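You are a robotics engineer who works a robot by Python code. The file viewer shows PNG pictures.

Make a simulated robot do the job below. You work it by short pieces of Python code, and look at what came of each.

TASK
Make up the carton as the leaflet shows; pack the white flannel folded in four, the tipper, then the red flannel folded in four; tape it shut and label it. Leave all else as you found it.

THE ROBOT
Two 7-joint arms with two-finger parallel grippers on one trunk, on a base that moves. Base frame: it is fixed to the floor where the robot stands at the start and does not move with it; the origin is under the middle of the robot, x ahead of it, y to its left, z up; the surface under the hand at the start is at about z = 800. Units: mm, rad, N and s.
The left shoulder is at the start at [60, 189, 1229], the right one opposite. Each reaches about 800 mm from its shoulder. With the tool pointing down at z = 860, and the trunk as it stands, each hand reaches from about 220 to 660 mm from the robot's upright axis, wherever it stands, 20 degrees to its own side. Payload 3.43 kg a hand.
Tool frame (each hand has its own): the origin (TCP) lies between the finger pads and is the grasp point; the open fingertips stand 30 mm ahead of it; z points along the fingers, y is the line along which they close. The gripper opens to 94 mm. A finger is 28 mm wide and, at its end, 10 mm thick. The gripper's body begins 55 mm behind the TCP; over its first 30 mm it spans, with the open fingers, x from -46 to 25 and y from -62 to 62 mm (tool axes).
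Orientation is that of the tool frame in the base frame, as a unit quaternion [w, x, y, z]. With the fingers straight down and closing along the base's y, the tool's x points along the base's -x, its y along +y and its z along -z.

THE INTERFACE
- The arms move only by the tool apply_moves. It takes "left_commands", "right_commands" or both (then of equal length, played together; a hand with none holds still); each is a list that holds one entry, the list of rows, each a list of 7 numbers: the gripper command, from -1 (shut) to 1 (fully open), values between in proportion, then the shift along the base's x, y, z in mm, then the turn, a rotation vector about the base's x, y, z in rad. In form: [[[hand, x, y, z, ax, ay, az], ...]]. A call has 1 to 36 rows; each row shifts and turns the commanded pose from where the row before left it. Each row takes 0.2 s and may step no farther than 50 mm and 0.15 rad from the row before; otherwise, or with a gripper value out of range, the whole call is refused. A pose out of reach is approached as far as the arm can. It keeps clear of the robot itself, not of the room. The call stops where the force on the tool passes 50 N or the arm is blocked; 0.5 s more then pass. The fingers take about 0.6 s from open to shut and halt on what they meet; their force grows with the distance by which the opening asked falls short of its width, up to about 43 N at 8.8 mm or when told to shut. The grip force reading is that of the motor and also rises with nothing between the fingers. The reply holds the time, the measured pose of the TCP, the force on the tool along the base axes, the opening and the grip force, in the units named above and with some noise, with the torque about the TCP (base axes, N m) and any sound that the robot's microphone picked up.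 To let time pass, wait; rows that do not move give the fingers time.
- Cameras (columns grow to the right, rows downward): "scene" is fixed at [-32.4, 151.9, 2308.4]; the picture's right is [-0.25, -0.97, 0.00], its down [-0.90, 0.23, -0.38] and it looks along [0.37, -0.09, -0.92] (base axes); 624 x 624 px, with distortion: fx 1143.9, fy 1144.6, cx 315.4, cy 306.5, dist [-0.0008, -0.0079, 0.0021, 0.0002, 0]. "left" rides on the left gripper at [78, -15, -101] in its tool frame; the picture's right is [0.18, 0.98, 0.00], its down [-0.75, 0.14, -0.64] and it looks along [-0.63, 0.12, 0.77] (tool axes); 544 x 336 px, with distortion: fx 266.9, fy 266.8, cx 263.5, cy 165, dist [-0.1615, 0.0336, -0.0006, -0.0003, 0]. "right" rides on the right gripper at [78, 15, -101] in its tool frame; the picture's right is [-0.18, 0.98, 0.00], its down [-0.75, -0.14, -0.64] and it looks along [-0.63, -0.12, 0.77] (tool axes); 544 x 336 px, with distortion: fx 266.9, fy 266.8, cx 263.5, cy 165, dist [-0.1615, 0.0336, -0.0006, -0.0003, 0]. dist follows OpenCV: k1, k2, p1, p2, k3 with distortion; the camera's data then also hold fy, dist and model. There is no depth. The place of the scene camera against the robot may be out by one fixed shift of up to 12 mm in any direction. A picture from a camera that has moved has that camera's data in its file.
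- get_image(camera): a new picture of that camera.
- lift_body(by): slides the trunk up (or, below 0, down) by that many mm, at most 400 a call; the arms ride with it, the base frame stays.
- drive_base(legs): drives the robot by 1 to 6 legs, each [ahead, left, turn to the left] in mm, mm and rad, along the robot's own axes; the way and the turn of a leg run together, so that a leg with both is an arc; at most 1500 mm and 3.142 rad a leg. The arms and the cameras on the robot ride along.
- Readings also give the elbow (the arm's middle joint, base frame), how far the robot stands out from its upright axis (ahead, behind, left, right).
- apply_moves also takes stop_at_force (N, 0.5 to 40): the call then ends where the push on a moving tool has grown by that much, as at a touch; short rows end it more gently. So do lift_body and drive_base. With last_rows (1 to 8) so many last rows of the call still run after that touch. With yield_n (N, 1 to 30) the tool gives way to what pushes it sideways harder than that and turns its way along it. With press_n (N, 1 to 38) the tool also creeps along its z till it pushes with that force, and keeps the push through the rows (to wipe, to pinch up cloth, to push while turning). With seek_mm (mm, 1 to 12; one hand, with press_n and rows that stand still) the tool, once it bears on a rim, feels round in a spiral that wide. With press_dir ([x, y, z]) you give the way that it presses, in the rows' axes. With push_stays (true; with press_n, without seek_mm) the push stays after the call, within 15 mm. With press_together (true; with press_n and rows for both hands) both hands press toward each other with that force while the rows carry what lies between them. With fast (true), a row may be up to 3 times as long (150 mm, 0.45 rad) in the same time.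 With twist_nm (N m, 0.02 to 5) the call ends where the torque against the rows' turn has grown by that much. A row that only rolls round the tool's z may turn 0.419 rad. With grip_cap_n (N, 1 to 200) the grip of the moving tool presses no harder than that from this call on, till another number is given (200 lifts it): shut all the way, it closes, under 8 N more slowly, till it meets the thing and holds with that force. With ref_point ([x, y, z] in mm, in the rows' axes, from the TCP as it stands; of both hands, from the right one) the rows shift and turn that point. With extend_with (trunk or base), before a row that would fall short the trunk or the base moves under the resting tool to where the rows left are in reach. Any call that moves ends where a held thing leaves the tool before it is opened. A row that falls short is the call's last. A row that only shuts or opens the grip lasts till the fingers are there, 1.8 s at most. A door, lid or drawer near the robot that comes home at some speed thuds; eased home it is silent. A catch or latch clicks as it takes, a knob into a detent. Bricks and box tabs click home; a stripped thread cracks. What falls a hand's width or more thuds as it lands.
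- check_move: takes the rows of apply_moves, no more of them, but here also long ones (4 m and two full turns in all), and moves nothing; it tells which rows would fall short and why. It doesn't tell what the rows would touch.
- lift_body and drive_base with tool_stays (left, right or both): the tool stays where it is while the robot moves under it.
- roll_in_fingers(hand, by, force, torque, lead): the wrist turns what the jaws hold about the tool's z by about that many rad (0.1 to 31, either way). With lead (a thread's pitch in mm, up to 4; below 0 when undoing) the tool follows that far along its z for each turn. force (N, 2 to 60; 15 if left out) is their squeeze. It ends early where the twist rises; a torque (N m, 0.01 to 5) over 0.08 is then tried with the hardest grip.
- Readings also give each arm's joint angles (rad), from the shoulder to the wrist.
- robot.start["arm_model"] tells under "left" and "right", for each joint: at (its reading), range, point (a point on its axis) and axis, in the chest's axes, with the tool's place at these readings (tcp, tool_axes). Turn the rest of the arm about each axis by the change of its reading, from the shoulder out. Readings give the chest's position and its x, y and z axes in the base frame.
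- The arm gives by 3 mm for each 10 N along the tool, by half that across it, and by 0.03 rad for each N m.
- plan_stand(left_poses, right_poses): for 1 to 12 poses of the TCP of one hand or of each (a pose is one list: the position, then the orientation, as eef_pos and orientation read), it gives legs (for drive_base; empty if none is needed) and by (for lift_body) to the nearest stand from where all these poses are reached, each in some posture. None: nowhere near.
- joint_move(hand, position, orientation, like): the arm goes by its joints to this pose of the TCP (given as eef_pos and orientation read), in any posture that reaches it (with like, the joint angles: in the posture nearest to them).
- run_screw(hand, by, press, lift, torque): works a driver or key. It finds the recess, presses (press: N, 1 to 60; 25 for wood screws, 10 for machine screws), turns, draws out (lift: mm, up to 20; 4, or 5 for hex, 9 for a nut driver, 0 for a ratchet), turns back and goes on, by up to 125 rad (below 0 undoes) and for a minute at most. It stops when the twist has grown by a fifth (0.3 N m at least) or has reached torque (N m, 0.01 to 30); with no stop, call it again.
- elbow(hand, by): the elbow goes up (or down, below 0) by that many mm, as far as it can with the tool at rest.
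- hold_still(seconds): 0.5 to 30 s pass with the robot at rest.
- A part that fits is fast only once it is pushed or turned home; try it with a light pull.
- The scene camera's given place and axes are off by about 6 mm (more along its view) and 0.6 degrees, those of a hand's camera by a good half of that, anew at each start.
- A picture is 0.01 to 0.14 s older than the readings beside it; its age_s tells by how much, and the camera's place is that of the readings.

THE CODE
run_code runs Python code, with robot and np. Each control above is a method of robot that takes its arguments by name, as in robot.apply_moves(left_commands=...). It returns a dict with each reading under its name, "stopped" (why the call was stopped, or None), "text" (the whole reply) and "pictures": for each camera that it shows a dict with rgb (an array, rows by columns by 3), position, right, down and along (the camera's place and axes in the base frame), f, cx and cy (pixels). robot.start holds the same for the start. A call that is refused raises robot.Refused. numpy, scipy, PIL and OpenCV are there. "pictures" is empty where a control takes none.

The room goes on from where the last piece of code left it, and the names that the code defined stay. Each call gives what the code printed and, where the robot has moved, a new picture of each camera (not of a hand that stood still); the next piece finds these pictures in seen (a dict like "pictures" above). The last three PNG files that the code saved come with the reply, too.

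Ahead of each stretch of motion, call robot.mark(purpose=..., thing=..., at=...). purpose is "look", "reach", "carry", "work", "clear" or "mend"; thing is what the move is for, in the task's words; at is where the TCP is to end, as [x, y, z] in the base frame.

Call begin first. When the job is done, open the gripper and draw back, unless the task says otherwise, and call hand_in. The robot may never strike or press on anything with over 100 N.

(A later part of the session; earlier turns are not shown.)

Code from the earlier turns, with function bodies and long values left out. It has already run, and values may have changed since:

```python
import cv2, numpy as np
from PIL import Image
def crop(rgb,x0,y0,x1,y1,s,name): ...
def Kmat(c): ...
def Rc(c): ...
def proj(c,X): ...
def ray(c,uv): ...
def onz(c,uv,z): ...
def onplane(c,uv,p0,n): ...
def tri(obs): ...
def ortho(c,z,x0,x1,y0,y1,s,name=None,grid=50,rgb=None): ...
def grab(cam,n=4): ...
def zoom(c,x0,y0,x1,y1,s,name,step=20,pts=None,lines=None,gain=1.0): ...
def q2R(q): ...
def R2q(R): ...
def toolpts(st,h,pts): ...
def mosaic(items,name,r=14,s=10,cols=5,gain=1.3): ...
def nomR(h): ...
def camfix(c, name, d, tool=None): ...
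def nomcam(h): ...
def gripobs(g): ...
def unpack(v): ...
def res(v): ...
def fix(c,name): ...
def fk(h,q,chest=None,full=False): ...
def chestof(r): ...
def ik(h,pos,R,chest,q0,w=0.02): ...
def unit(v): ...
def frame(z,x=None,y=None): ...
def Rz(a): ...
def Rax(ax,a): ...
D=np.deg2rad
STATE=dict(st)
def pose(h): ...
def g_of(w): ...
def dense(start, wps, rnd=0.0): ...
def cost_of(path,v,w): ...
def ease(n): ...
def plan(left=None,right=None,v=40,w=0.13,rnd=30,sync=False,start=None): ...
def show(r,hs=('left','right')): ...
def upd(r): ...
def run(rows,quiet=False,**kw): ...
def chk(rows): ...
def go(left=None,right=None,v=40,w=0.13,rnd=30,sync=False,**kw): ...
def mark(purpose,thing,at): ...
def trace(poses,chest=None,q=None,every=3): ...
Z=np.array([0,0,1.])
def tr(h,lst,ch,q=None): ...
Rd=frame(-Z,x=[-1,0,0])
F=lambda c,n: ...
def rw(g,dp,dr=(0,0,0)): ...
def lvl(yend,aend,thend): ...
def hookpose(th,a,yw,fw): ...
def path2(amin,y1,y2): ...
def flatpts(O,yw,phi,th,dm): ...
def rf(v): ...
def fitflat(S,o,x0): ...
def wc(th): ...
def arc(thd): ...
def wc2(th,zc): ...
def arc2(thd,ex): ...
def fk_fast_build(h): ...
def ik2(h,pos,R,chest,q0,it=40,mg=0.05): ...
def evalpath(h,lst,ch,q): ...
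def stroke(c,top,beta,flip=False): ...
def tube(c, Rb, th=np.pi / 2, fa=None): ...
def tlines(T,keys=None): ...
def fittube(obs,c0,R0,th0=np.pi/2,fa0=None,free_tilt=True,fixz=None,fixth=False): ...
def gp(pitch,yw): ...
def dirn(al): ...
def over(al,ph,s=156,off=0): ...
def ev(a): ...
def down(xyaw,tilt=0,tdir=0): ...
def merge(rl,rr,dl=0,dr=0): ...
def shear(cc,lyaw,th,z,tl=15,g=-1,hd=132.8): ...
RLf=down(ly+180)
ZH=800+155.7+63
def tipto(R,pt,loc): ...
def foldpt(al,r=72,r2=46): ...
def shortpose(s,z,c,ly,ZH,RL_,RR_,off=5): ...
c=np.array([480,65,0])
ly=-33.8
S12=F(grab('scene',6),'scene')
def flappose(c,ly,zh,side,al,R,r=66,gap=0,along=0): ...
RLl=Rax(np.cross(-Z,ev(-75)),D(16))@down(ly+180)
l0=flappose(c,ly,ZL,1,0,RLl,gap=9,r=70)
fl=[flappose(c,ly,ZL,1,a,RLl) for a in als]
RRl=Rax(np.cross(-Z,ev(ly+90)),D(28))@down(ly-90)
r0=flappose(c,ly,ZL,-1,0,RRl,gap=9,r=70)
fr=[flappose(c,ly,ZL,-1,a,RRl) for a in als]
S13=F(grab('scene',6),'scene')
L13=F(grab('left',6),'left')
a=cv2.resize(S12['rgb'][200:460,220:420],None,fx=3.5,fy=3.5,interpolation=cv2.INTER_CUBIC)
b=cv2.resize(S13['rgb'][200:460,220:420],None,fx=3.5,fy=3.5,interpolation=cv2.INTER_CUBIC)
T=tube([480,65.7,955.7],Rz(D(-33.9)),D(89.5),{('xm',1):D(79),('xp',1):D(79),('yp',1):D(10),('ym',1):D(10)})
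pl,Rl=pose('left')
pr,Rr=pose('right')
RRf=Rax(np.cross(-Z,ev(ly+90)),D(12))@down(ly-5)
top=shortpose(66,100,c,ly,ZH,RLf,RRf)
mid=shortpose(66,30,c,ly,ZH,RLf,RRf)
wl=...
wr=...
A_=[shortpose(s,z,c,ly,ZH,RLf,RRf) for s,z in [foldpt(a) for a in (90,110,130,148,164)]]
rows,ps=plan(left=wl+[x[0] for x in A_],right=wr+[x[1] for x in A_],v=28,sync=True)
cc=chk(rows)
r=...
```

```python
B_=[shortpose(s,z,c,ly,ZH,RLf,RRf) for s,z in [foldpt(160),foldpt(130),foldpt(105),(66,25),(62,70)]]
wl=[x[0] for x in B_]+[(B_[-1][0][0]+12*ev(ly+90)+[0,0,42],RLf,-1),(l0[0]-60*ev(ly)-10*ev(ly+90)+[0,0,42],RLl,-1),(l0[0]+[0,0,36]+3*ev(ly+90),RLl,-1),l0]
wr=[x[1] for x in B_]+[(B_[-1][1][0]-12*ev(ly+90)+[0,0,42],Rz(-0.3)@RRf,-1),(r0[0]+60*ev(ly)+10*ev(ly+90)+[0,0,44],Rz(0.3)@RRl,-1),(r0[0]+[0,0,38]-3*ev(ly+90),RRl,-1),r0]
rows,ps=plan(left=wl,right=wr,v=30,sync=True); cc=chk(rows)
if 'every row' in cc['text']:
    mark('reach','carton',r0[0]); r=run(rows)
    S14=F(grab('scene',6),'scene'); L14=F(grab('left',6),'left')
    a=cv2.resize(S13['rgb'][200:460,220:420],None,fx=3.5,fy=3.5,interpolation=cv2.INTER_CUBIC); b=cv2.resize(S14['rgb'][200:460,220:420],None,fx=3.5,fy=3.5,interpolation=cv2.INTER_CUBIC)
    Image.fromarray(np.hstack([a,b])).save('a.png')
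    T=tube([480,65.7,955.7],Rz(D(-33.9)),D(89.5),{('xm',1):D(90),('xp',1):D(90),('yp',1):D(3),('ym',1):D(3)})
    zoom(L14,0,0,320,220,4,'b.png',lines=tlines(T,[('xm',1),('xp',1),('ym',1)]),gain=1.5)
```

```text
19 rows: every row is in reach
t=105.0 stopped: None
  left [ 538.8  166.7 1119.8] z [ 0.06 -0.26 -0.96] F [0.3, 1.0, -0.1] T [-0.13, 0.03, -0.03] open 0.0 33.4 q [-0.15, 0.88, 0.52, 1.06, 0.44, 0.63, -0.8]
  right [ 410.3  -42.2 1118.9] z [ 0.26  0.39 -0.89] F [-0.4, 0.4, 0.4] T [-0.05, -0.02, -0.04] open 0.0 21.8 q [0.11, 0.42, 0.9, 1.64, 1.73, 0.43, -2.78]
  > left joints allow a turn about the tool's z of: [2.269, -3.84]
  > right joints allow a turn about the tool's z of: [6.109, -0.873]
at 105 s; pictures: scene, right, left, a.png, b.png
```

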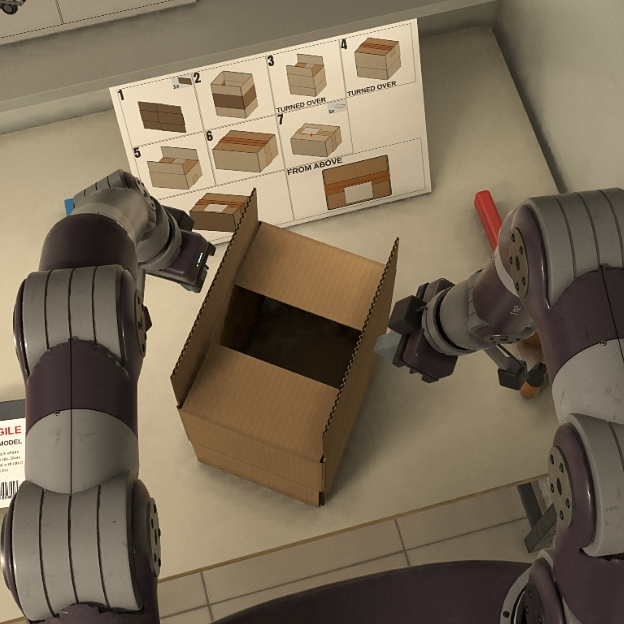

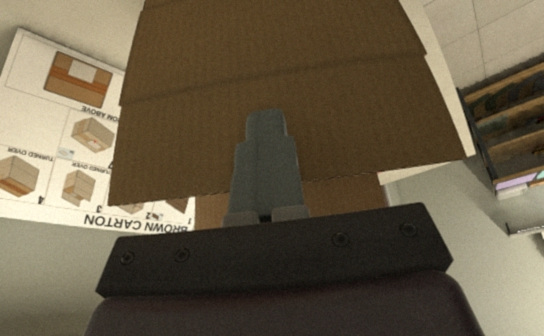

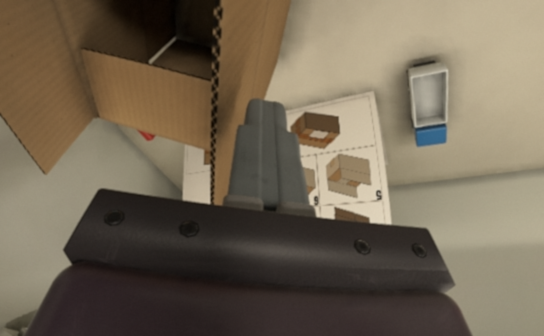

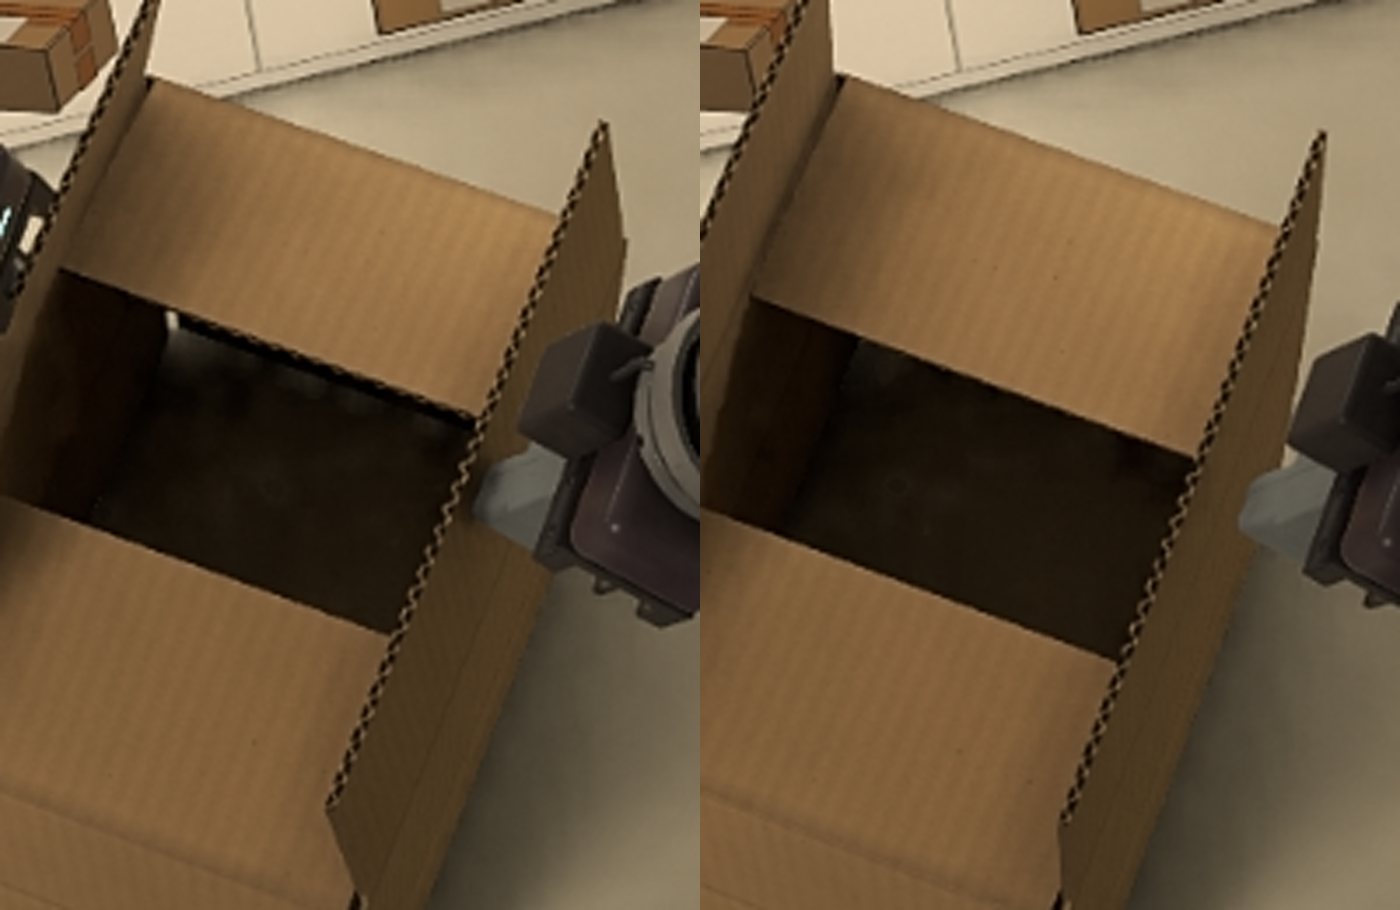

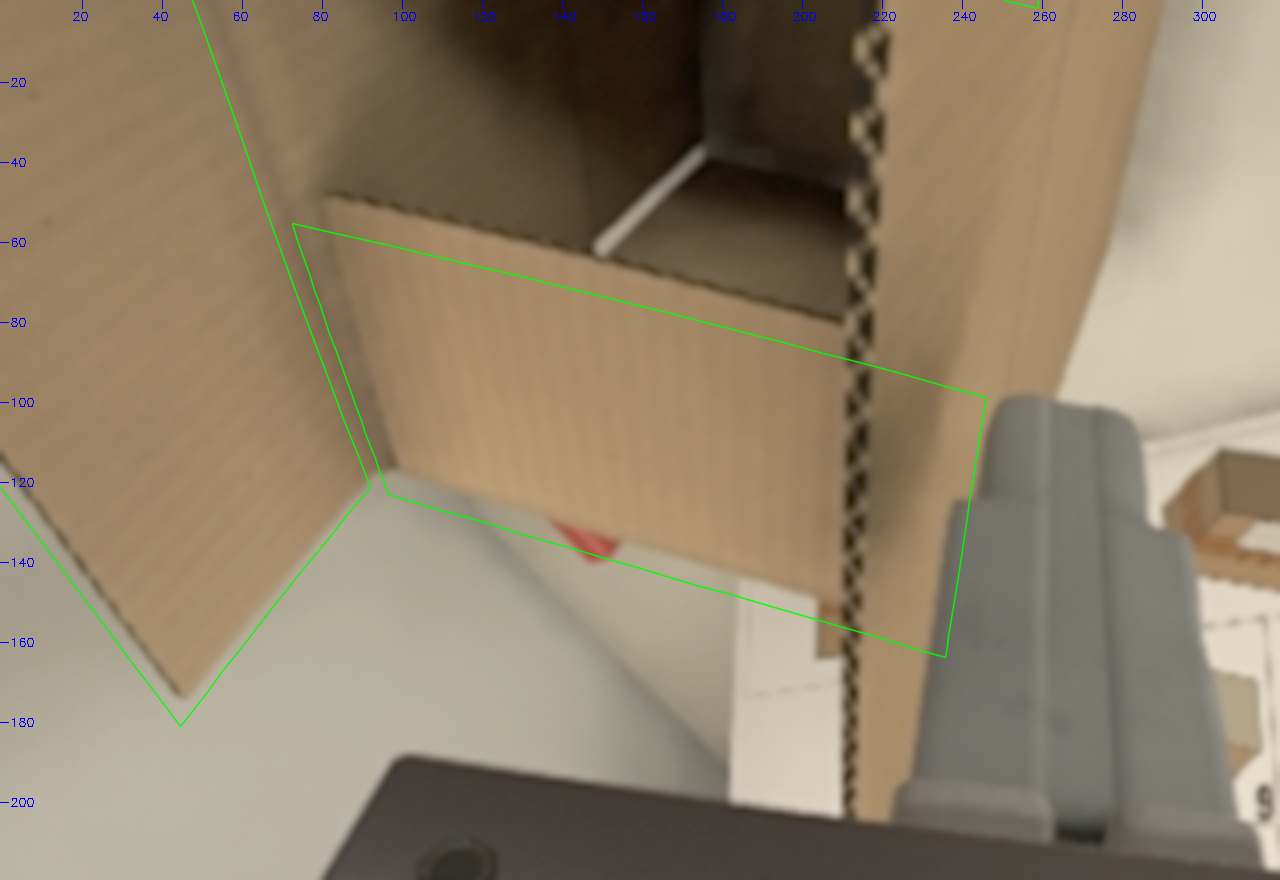

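```python
mark('work','carton',fr[-1][0]); r=go(left=fl[:3],right=fr[:3],v=7,sync=True,stop_at_force=7)
if not r['stopped']:
    r=go(left=fl[3:6],right=fr[3:6],v=14,sync=True)
    r=run({'left':[rw(-1,[0,0,-3])]*6,'right':[rw(-1,[0,0,-3])]*6},stop_at_force=5)
```

```text
t=107.7 stopped: stopped in row 9 (left hand): the force on the tool changed by as much as was asked; the commanded pose now lies on the row's line, as far along as the tool got
  left [ 518.1  133.7 1114.6] z [ 0.08 -0.26 -0.96] F [3.1, 4.8, 0.1] T [0.04, 0.04, -0.08] open 0.0 34.2 q [-0.22, 0.83, 0.58, 1.12, 0.49, 0.54, -0.78]
  right [ 431.4   -8.1 1113. ] z [ 0.26  0.38 -0.89] F [-2.4, -3.1, 0.7] T [-0.13, 0.02, -0.06] open 0.0 21.9 q [-0.0, 0.49, 0.87, 1.57, 1.75, 0.4, -2.68]
  > left joints allow a turn about the tool's z of: [2.269, -3.84]
  > right joints allow a turn about the tool's z of: [5.934, -1.047]
  > stopped in row 9 (left hand): the force on the tool changed by as much as was asked; the commanded pose now lies on the row's line, as far along as the tool got
at 108 s; pictures: scene, right, left
```

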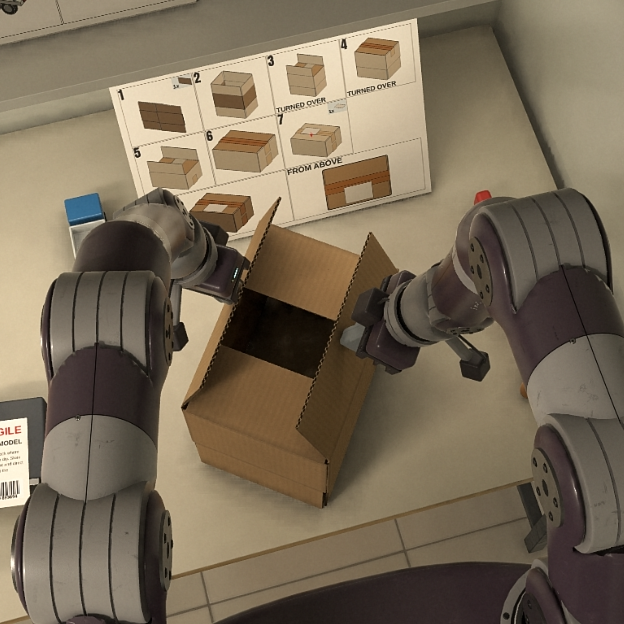

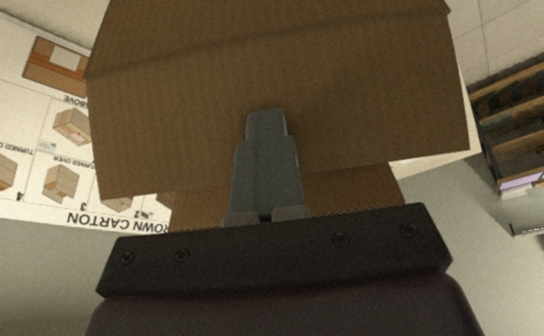

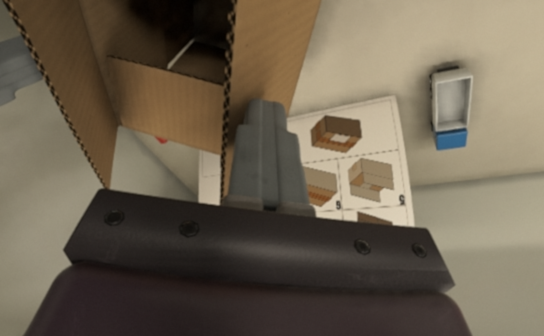

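```python
r=go(left=fl[2:4],right=fr[2:4],v=7,sync=True,stop_at_force=8)
if not r['stopped']:
    r=go(left=fl[4:6],right=fr[4:6],v=12,sync=True)
    r=run({'left':[rw(-1,[0,0,-3])]*6,'right':[rw(-1,[0,0,-3])]*6},stop_at_force=5)
```

```text
t=109.6 stopped: None
  left [ 503.3  111.5 1100.4] z [ 0.07 -0.27 -0.96] F [4.8, 6.6, 0.5] T [0.01, -0.01, -0.08] open 0.0 32.8 q [-0.27, 0.83, 0.61, 1.12, 0.55, 0.49, -0.78]
  right [ 447.1   17.1 1094.7] z [ 0.26  0.39 -0.89] F [-4.2, -4.1, 2.1] T [-0.09, 0.02, -0.03] open 0.0 22.6 q [-0.07, 0.58, 0.85, 1.48, 1.77, 0.38, -2.63]
  > left joints allow a turn about the tool's z of: [2.269, -3.84]
  > right joints allow a turn about the tool's z of: [5.934, -1.047]
t=111.2 stopped: None
  left [ 491.8   93.6 1068.5] z [ 0.07 -0.27 -0.96] F [3.3, 5.3, 3.4] T [0.04, 0.03, -0.07] open 0.0 33.6 q [-0.32, 0.91, 0.62, 1.08, 0.57, 0.44, -0.78]
  right [ 457.1   31.4 1068.6] z [ 0.26  0.39 -0.88] F [-3.8, -3.2, 5.1] T [-0.14, 0.06, -0.05] open 0.0 22.6 q [-0.11, 0.68, 0.87, 1.36, 1.81, 0.38, -2.64]
  > left joints allow a turn about the tool's z of: [2.443, -3.84]
  > right joints allow a turn about the tool's z of: [5.934, -1.222]
t=112.6 stopped: stopped in row 5 (right hand): the force on the tool changed by as much as was asked; the commanded pose now lies on the row's line, as far along as the tool got
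  left [ 491.3   92.9 1061.8] z [ 0.06 -0.27 -0.96] F [2.0, 2.4, 3.5] T [-0.06, 0.11, -0.05] open 0.0 33.4 q [-0.32, 0.93, 0.62, 1.06, 0.58, 0.44, -0.79]
  right [ 458.1   32.8 1062.3] z [ 0.26  0.39 -0.88] F [-1.9, -0.7, 4.8] T [-0.08, 0.01, -0.05] open 0.0 21.8 q [-0.11, 0.7, 0.88, 1.32, 1.82, 0.38, -2.65]
  > left joints allow a turn about the tool's z of: [2.443, -3.84]
  > right joints allow a turn about the tool's z of: [5.934, -1.222]
  > stopped in row 5 (right hand): the force on the tool changed by as much as was asked; the commanded pose now lies on the row's line, as far along as the tool got
at 113 s; pictures: scene, right, left
```

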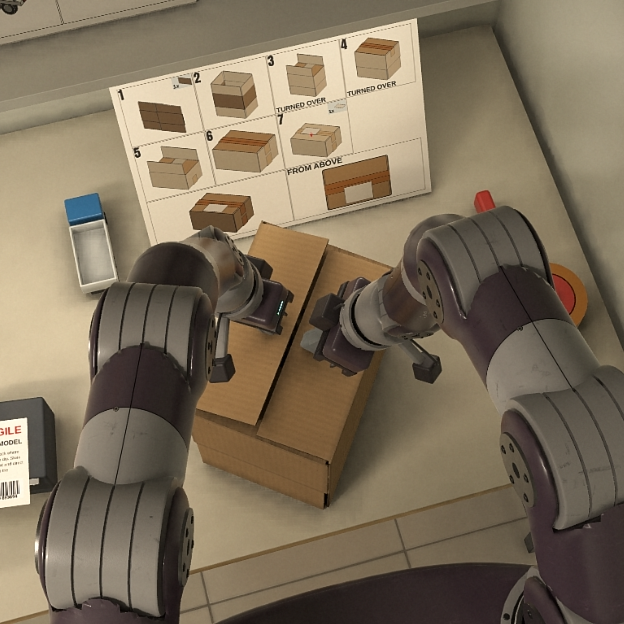

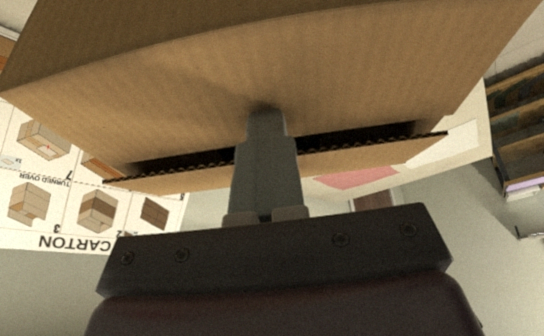

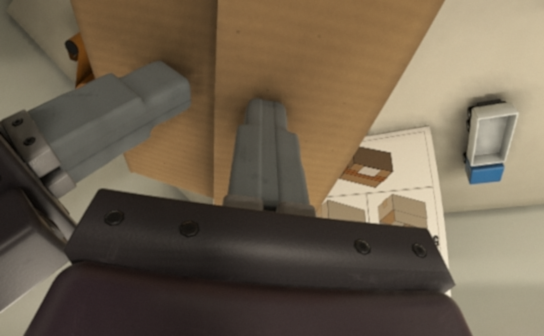

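```python
S15=F(grab('scene',8),'scene'); L15=F(grab('left',6),'left'); R15=F(grab('right',6),'right'); st15=dict(STATE)
T=tube([482,63.5,955.7],Rz(D(-33.9)),D(89.5),{('xm',1):D(92),('xp',1):D(92),('yp',1):D(85),('ym',1):D(90)})
ks=[('yp',1),('ym',1),'xm',('xm',-1)]
zoom(S15,170,200,430,520,3.5,'a.png',lines=tlines(T,ks)); zoom(L15,0,0,544,240,2.5,'b.png',lines=tlines(T,ks)); zoom(R15,0,0,544,240,2.5,'c.png',lines=tlines(T,ks))
c=np.array([482,63.5,0]); e1=ev(ly); e2=ev(ly+90); TOP=1025
def gunpose(s,dz,E,top=TOP,lat=0,flip=False):
    h=-e1*np.cos(D(E))+Z*np.sin(D(E)); rc=c+s*e1+lat*e2+[0,0,top+dz]; R=frame(e2,x=h if flip else -h)
    return rc-R@RC*(np.array([1,1,1])),R,-1
RC=np.array([188.5,0,8.])
SK=[(165,-52,92),(145,-52,92),(145,12,88),(60,12,85),(-40,12,80),(-90,12,55),(-145,12,38),(-145,-52,38),(-148,-52,70),(-170,60,70)]
RLs_=Rax(np.cross(-Z,e1),D(33))@down(ly+180); RLp=Rax(np.cross(-Z,ev(-80)),D(20))@down(ly+180)
for xb,yb,zt_ in((-55,165,1310),(-40,165,1310),(-60,120,1310),(-30,120,1310),(-50,200,1310),(-40,165,1350)):
    ch=(np.array([xb,yb,zt_],float),np.eye(3))
    w,Q,PT=evalpath('right',[gunpose(*k)[:2] for k in SK],ch,[0,1,0.6,0.8,-1.0,-1.5,0.5])
    wl_,QL,PL_=evalpath('left',[(c-95*e1+[0,0,1150],RLs_),(c-110*e1+[0,0,1055],RLs_),(c-30*e1+75*e2+[0,0,1055],RLp)],ch,[0,0.6,0.7,1.3,0,0.3,0])
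    print(xb,yb,zt_,round(w),round(wl_),'wrist r',np.linalg.norm(PT[:,5,:2]-[xb,yb],axis=1).min().round(),'ext',np.linalg.norm(PT[:,5]-PT[:,1],axis=1).max().round(),'J5',Q[:,4].min().round(2),Q[:,4].max().round(2),'J6',Q[:,5].min().round(2),'J7',Q[:,6].min().round(2),Q[:,6].max().round(2),'L',QL.round(2).tolist())
```

```text
-55 165 1310 0 0 wrist r 209.0 ext 556.0 J5 -1.42 -0.42 J6 -1.87 J7 -1.04 0.89 L [[-0.52, -0.03, 1.16, 1.32, 0.31, 0.13, -0.37], [-0.52, -0.01, 1.61, 0.94, 0.94, 0.05, -1.0], [-0.29, 0.86, 0.53, 0.93, 0.49, 0.72, -0.66]]
-40 165 1310 0 1 wrist r 197.0 ext 542.0 J5 -1.41 -0.36 J6 -1.92 J7 -1.04 0.82 L [[-0.54, -0.08, 1.18, 1.37, 0.27, 0.11, -0.31], [-0.54, -0.05, 1.61, 1.02, 1.72, 0.03, -1.76], [-0.29, 1.13, -0.15, 1.5, 0.59, 0.59, -0.78]]
-60 120 1310 0 0 wrist r 193.0 ext 547.0 J5 -1.35 -0.2 J6 -1.77 J7 -0.95 0.83 L [[-0.39, -0.22, 1.4, 1.19, 0.5, 0.22, -0.66], [-0.39, -0.06, 1.61, 1.03, 1.62, 0.11, -1.79], [-0.2, 1.07, 0.01, 1.36, 0.55, 0.65, -0.83]]
-30 120 1310 0 0 wrist r 165.0 ext 520.0 J5 -1.34 -0.06 J6 -1.85 J7 -0.92 0.72 L [[-0.43, -0.26, 1.33, 1.4, 0.68, 0.14, -0.8], [-0.42, -0.14, 1.61, 1.19, 2.3, 0.12, -2.45], [-0.21, 1.11, -0.2, 1.64, 0.65, 0.56, -0.93]]
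-50 200 1310 0 0 wrist r 227.0 ext 564.0 J5 -1.46 -0.66 J6 -1.89 J7 -1.16 0.94 L [[-0.61, 0.34, 0.53, 1.72, 0.24, -0.03, -0.23], [-0.61, 0.38, 0.94, 1.45, 0.05, -0.2, -0.03], [-0.35, 1.26, -0.31, 1.44, -2.62, -0.63, 2.5]]
-40 165 1350 0 0 wrist r 197.0 ext 555.0 J5 -1.41 -0.37 J6 -1.94 J7 -1.05 0.81 L [[-0.54, 0.17, 0.95, 1.54, -0.29, -0.1, 0.25], [-0.54, 0.27, 1.3, 1.23, -0.13, -0.23, 0.08], [-0.29, 1.29, -0.28, 1.52, -2.5, -0.54, 2.31]]
at 113 s; pictures: a.png, b.png, c.png
```

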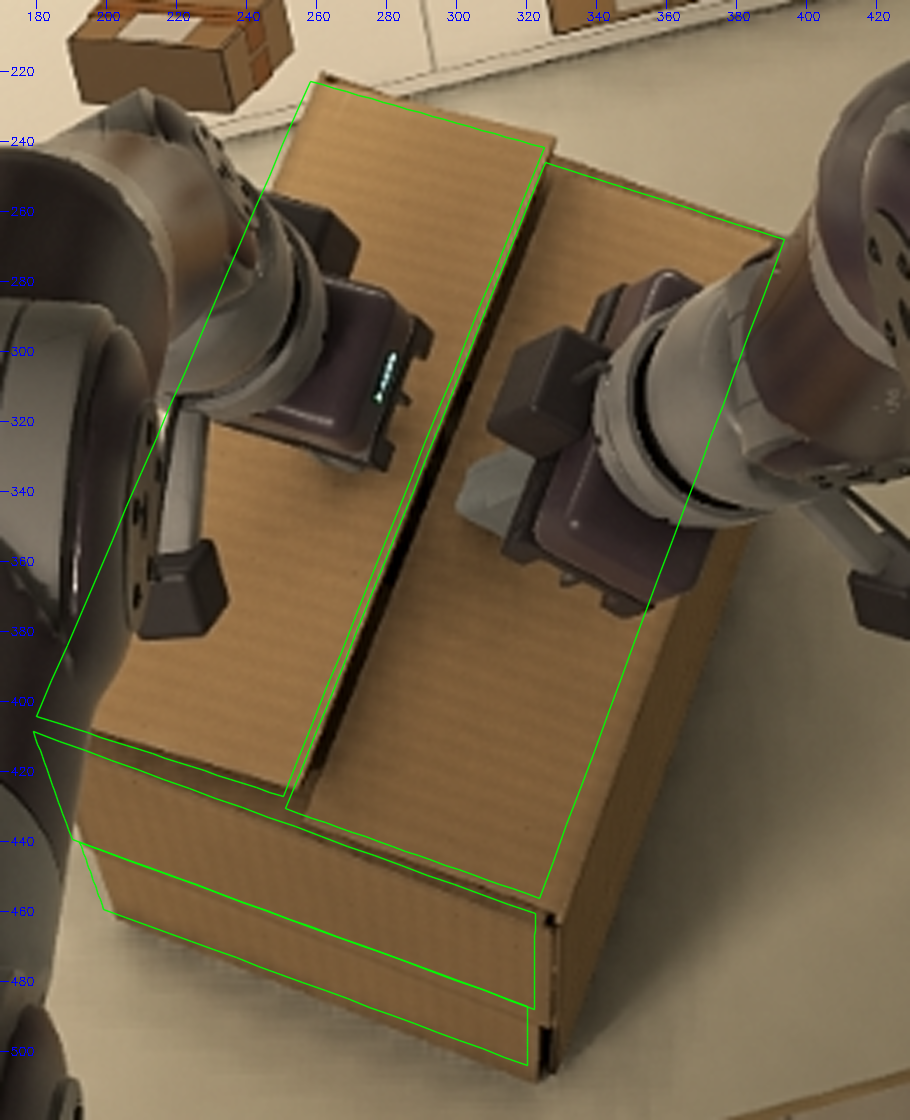

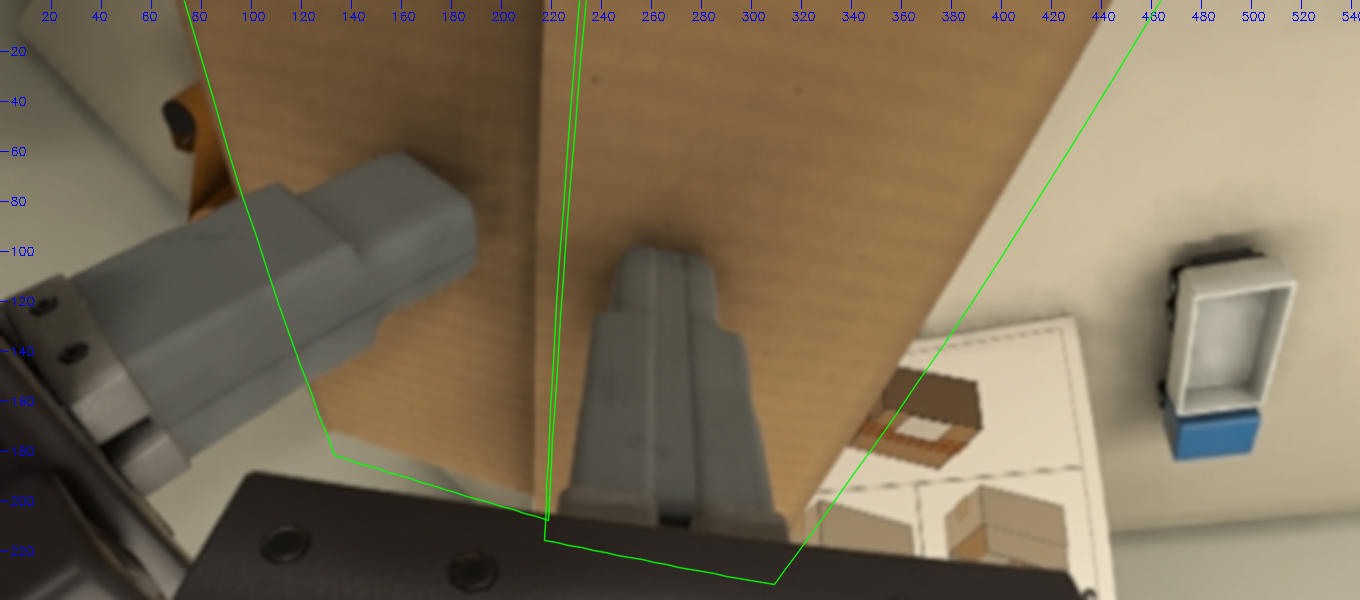

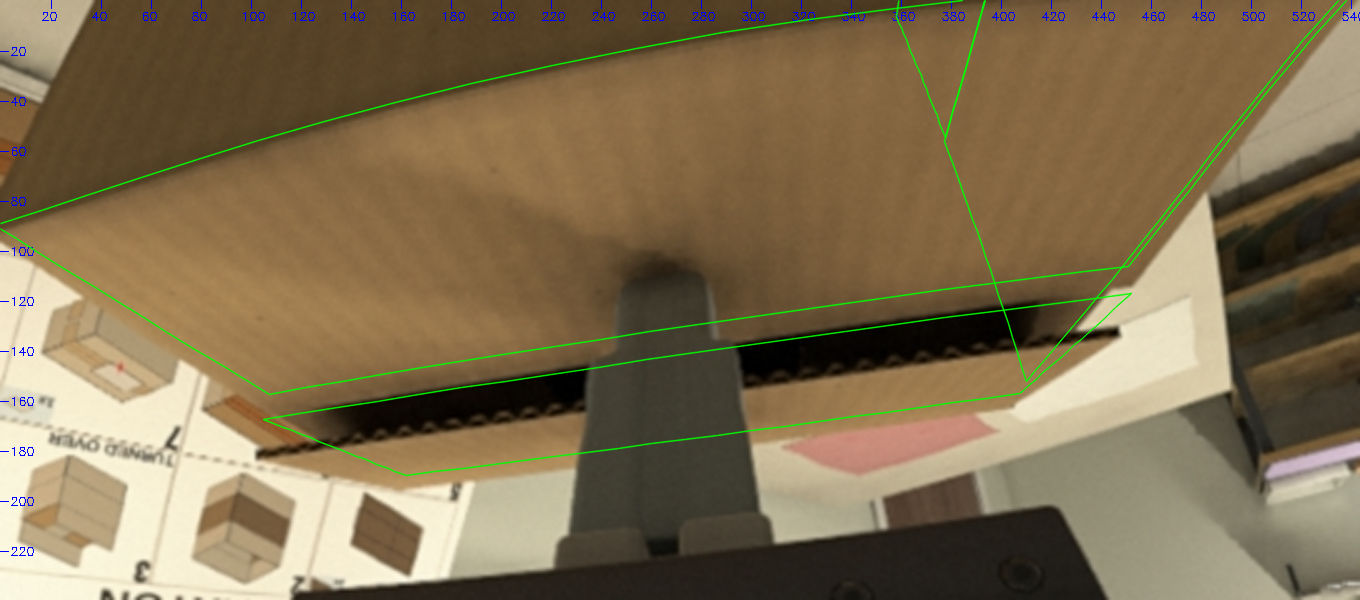

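```python
pl,Rl=pose('left'); pr,Rr=pose('right')
wl=[(pl+8*e2+[0,0,35],Rl,-1),(pl+40*e2+[0,0,75],Rl,-1),([400,330,1200],None,-1),([240,440,1250],Rz(D(-20))@Rd,1)]
Rgun=Rz(D(2))@Rd
wr=[(pr-8*e2+[0,0,35],Rr,-1),(pr-45*e2+[0,0,70],Rr,-1),([470,-110,1130],Rz(0.6)@Rgun,g_of(50)),([555,-145,1040],Rgun,g_of(50))]
rows,ps=plan(left=wl,right=wr,v=38,rnd=25); cc=chk(rows)
if 'every row' in cc['text']:
    mark('reach','tape gun',wr[-1][0]); r=run(rows)
```

```text
15 rows: every row is in reach
t=116.9 stopped: None
  left [ 240.3  440.1 1248.3] z [-0. -0. -1.] F [0.6, 0.1, -0.3] T [-0.01, 0.09, 0.01] open 93.8 0.0 q [0.66, -0.09, 0.68, 2.13, 0.0, 0.43, -1.01]
  right [ 556.3 -145.6 1037.6] z [ 0. -0. -1.] F [-0.2, -0.1, 0.0] T [0.02, -0.01, 0.0] open 48.2 0.1 q [0.12, 1.42, -0.06, 1.14, -0.0, 0.64, -0.14]
  > left joints allow a turn about the tool's z of: [1.92, -4.014]
  > right joints allow a turn about the tool's z of: [3.142, -2.793]
at 117 s; pictures: scene, right, left
```

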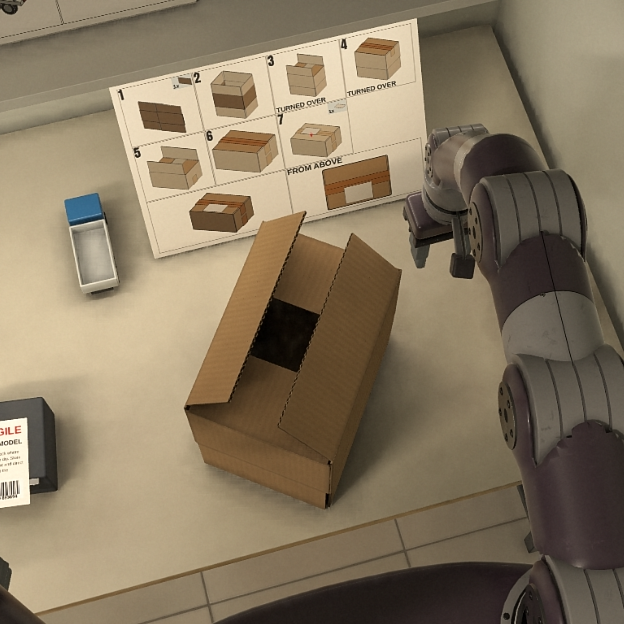

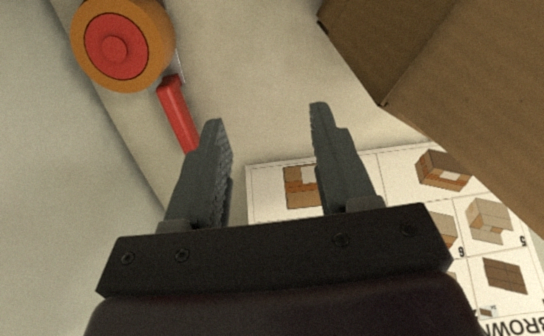

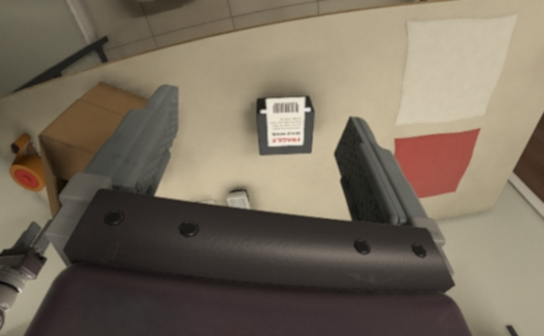

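```python
S16=grab('scene',8); L16=grab('left',8); R16=grab('right',6); st16=dict(STATE)
mark('reach','tape gun',[592,-276,935])
r=upd(robot.drive_base(legs=[[36,-130,0]])); print(r['robot x, y, heading'],r['stopped'])
r=upd(robot.lift_body(by=-105)); show(r); print(r['chest position'])
R17=grab('right',8); zoom(R17,120,0,400,240,4.5,'a.png',step=10,gain=1.4)
```

```text
[19.4, -30.5, 0.003] None
t=120.6 stopped: None
  left [ 275.6  309.7 1144. ] z [-0. -0. -1.] F [0.7, 0.5, -0.3] T [-0.06, 0.11, 0.0] open 93.8 0.1 q [0.66, -0.1, 0.7, 2.12, 0.0, 0.43, -1.01]
  right [ 590.8 -275.8  933.1] z [ 0. -0. -1.] F [-0.1, 0.1, -0.1] T [-0.02, 0.01, 0.01] open 48.2 0.1 q [0.12, 1.43, -0.07, 1.14, -0.0, 0.64, -0.14]
[23.5, -29.5, 1311.5]
at 121 s; pictures: scene, right, left, a.png
```

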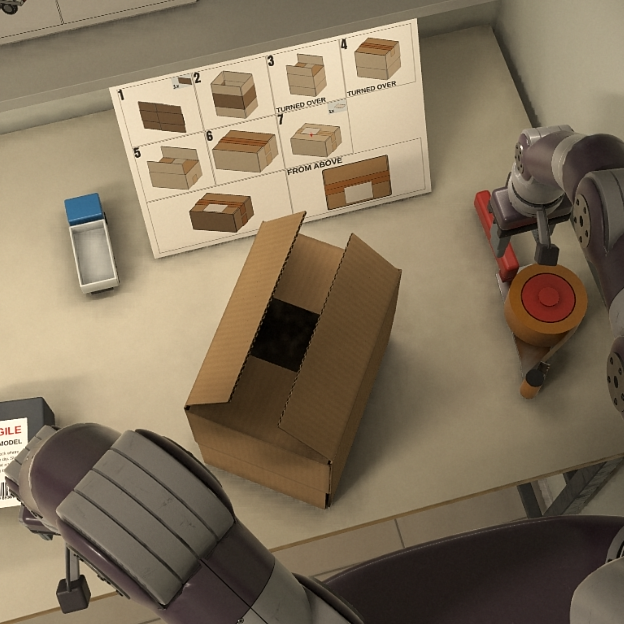

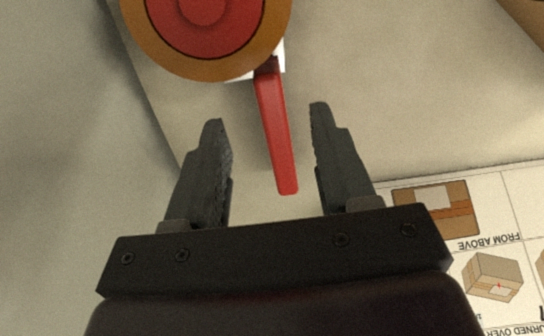

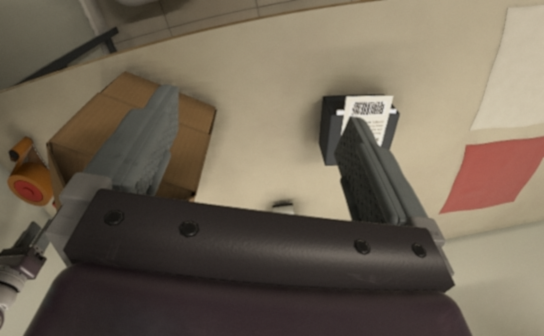

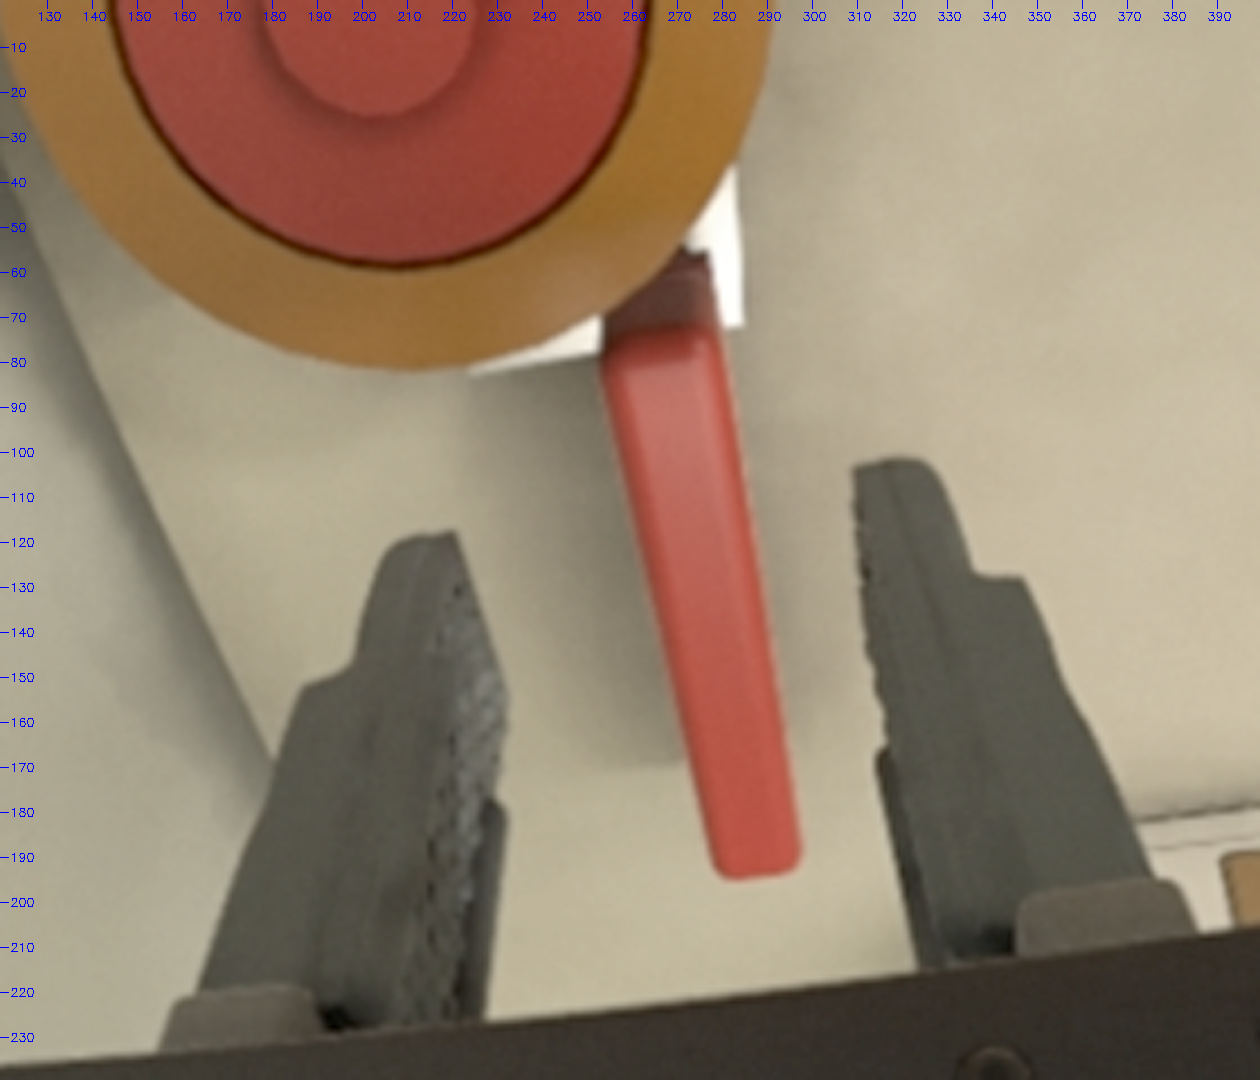

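```python
a_,b_=F(R16,'right'),F(R17,'right')
zoom(R16,60,0,220,170,7,'a.png',step=10,gain=1.4)
def circ(c,uvs,z):
    P=np.array([onz(c,u,z)[:2] for u in uvs]); A=np.c_[2*P,np.ones(len(P))]; s=np.linalg.lstsq(A,(P**2).sum(1),rcond=None)[0]; return s[:2].round(1),round(np.sqrt(s[2]+s[0]**2+s[1]**2),1)
def darkring(c,u0,v0,r0_,r1_,angs):
    g=c['rgb'].astype(np.float32).sum(2); out=[]
    for a in angs:
        rr=np.arange(r0_,r1_,0.25); x=(u0+rr*np.cos(a)).astype(np.float32); y=(v0+rr*np.sin(a)).astype(np.float32)
        v=cv2.remap(g,x[None],y[None],cv2.INTER_CUBIC)[0]; i=v.argmin(); out.append((x[i],y[i]))
    return out
ra=darkring(a_,116,46,24,40,np.linspace(0,6.2,20)); rb=darkring(b_,204,2,50,66,np.linspace(0.05,3.1,14))
for z in (848,852,856,860): print(z,circ(a_,ra,z),circ(b_,rb,z))
print('plate corner',tri([(a_,(186,84)),(b_,(284.5,72))]))
for z in (842,846,850): print(z,[onz(b_,u,z).round(1) for u in((253,79),(279.5,73),(278,195.5),(298.5,193))])
```

```text
848 (array([ 522.7, -310.1]), np.float64(37.5)) (array([ 522.6, -307.8]), np.float64(38.2))
852 (array([ 522. , -307.7]), np.float64(37.0)) (array([ 522.3, -306.9]), np.float64(37.4))
856 (array([ 521.3, -305.3]), np.float64(36.4)) (array([ 521.9, -306. ]), np.float64(36.6))
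860 (array([ 520.6, -302.9]), np.float64(35.9)) (array([ 521.6, -305.1]), np.float64(35.8))
plate corner (array([ 596.834, -261.341,  800.752]), [0.3509261929633164, 0.35092619296320265])
842 [array([ 582.7, -286.1,  842. ]), array([ 581. , -265.9,  842. ]), array([ 710.7, -282.2,  842. ]), array([ 710.1, -260.7,  842. ])]
846 [array([ 581.2, -285.7,  846. ]), array([ 579.4, -265.9,  846. ]), array([ 706.4, -281.8,  846. ]), array([ 705.9, -260.8,  846. ])]
850 [array([ 579.6, -285.3,  850. ]), array([ 577.9, -265.9,  850. ]), array([ 702.2, -281.5,  850. ]), array([ 701.7, -260.9,  850. ])]
at 121 s; pictures: a.png
```

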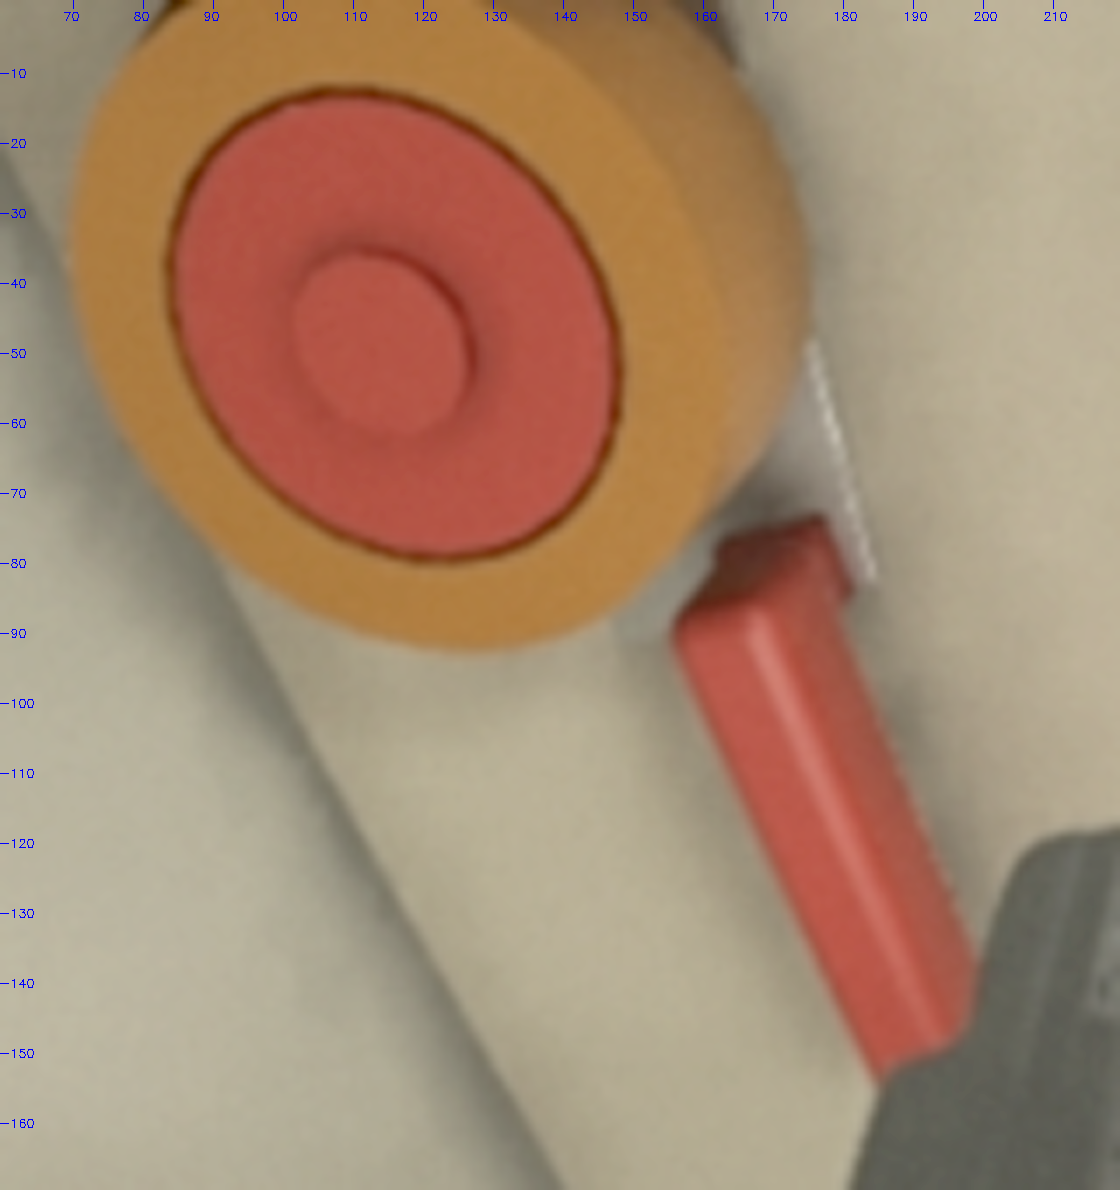

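```python
GUNP=np.array([600.5,-275.1,840.]); Rgun=Rz(D(2.1))@Rd
mark('reach','tape gun',GUNP)
go(right=[(GUNP+[0,0,45],Rgun,g_of(44)),(GUNP,Rgun,g_of(40))],v=25,rnd=15)
r=run({'right':[rw(-1,[0,0,0])]*3},grip_cap_n=200)
GUNP_T=pose('right'); R18=grab('right',4); S18=grab('scene',4)
mark('carry','tape gun',GUNP+[0,0,60]); r=run({'right':[rw(-1,[0,0,8]),rw(-1,[0,0,20]),rw(-1,[0,0,22]),rw(-1,[0,0,10])]})
R19=grab('right',4)
Image.fromarray(np.vstack([R18['rgb'],R19['rgb']])).resize((1088,1344)).save('a.png')
```

```text
t=122.1 stopped: None
  right [ 601.2 -275.8  839.3] z [-0. -0. -1.] F [-0.3, 0.0, 0.0] T [-0.01, -0.04, 0.0] open 41.2 0.1 q [0.11, 1.85, -0.14, 0.66, 0.0, 0.78, -0.14]
  > right joints allow a turn about the tool's z of: [3.142, -2.793]
t=123.0 stopped: None
  right [ 601.5 -275.4  839.3] z [-0. -0. -1.] F [0.3, 0.2, -0.1] T [0.12, -0.16, 0.03] open 26.2 43.1 q [0.11, 1.85, -0.15, 0.65, 0.0, 0.78, -0.14]
  > right joints allow a turn about the tool's z of: [3.142, -2.793]
t=124.4 stopped: None
  right [ 601.6 -275.5  899.6] z [ 0.01  0.   -1.  ] F [0.0, 0.2, -4.1] T [0.08, -0.27, 0.0] open 26.2 43.0 q [0.11, 1.56, -0.07, 0.96, 0.0, 0.68, -0.14]
  > right joints allow a turn about the tool's z of: [3.142, -2.793]
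at 124 s; pictures: scene, right, a.png
```

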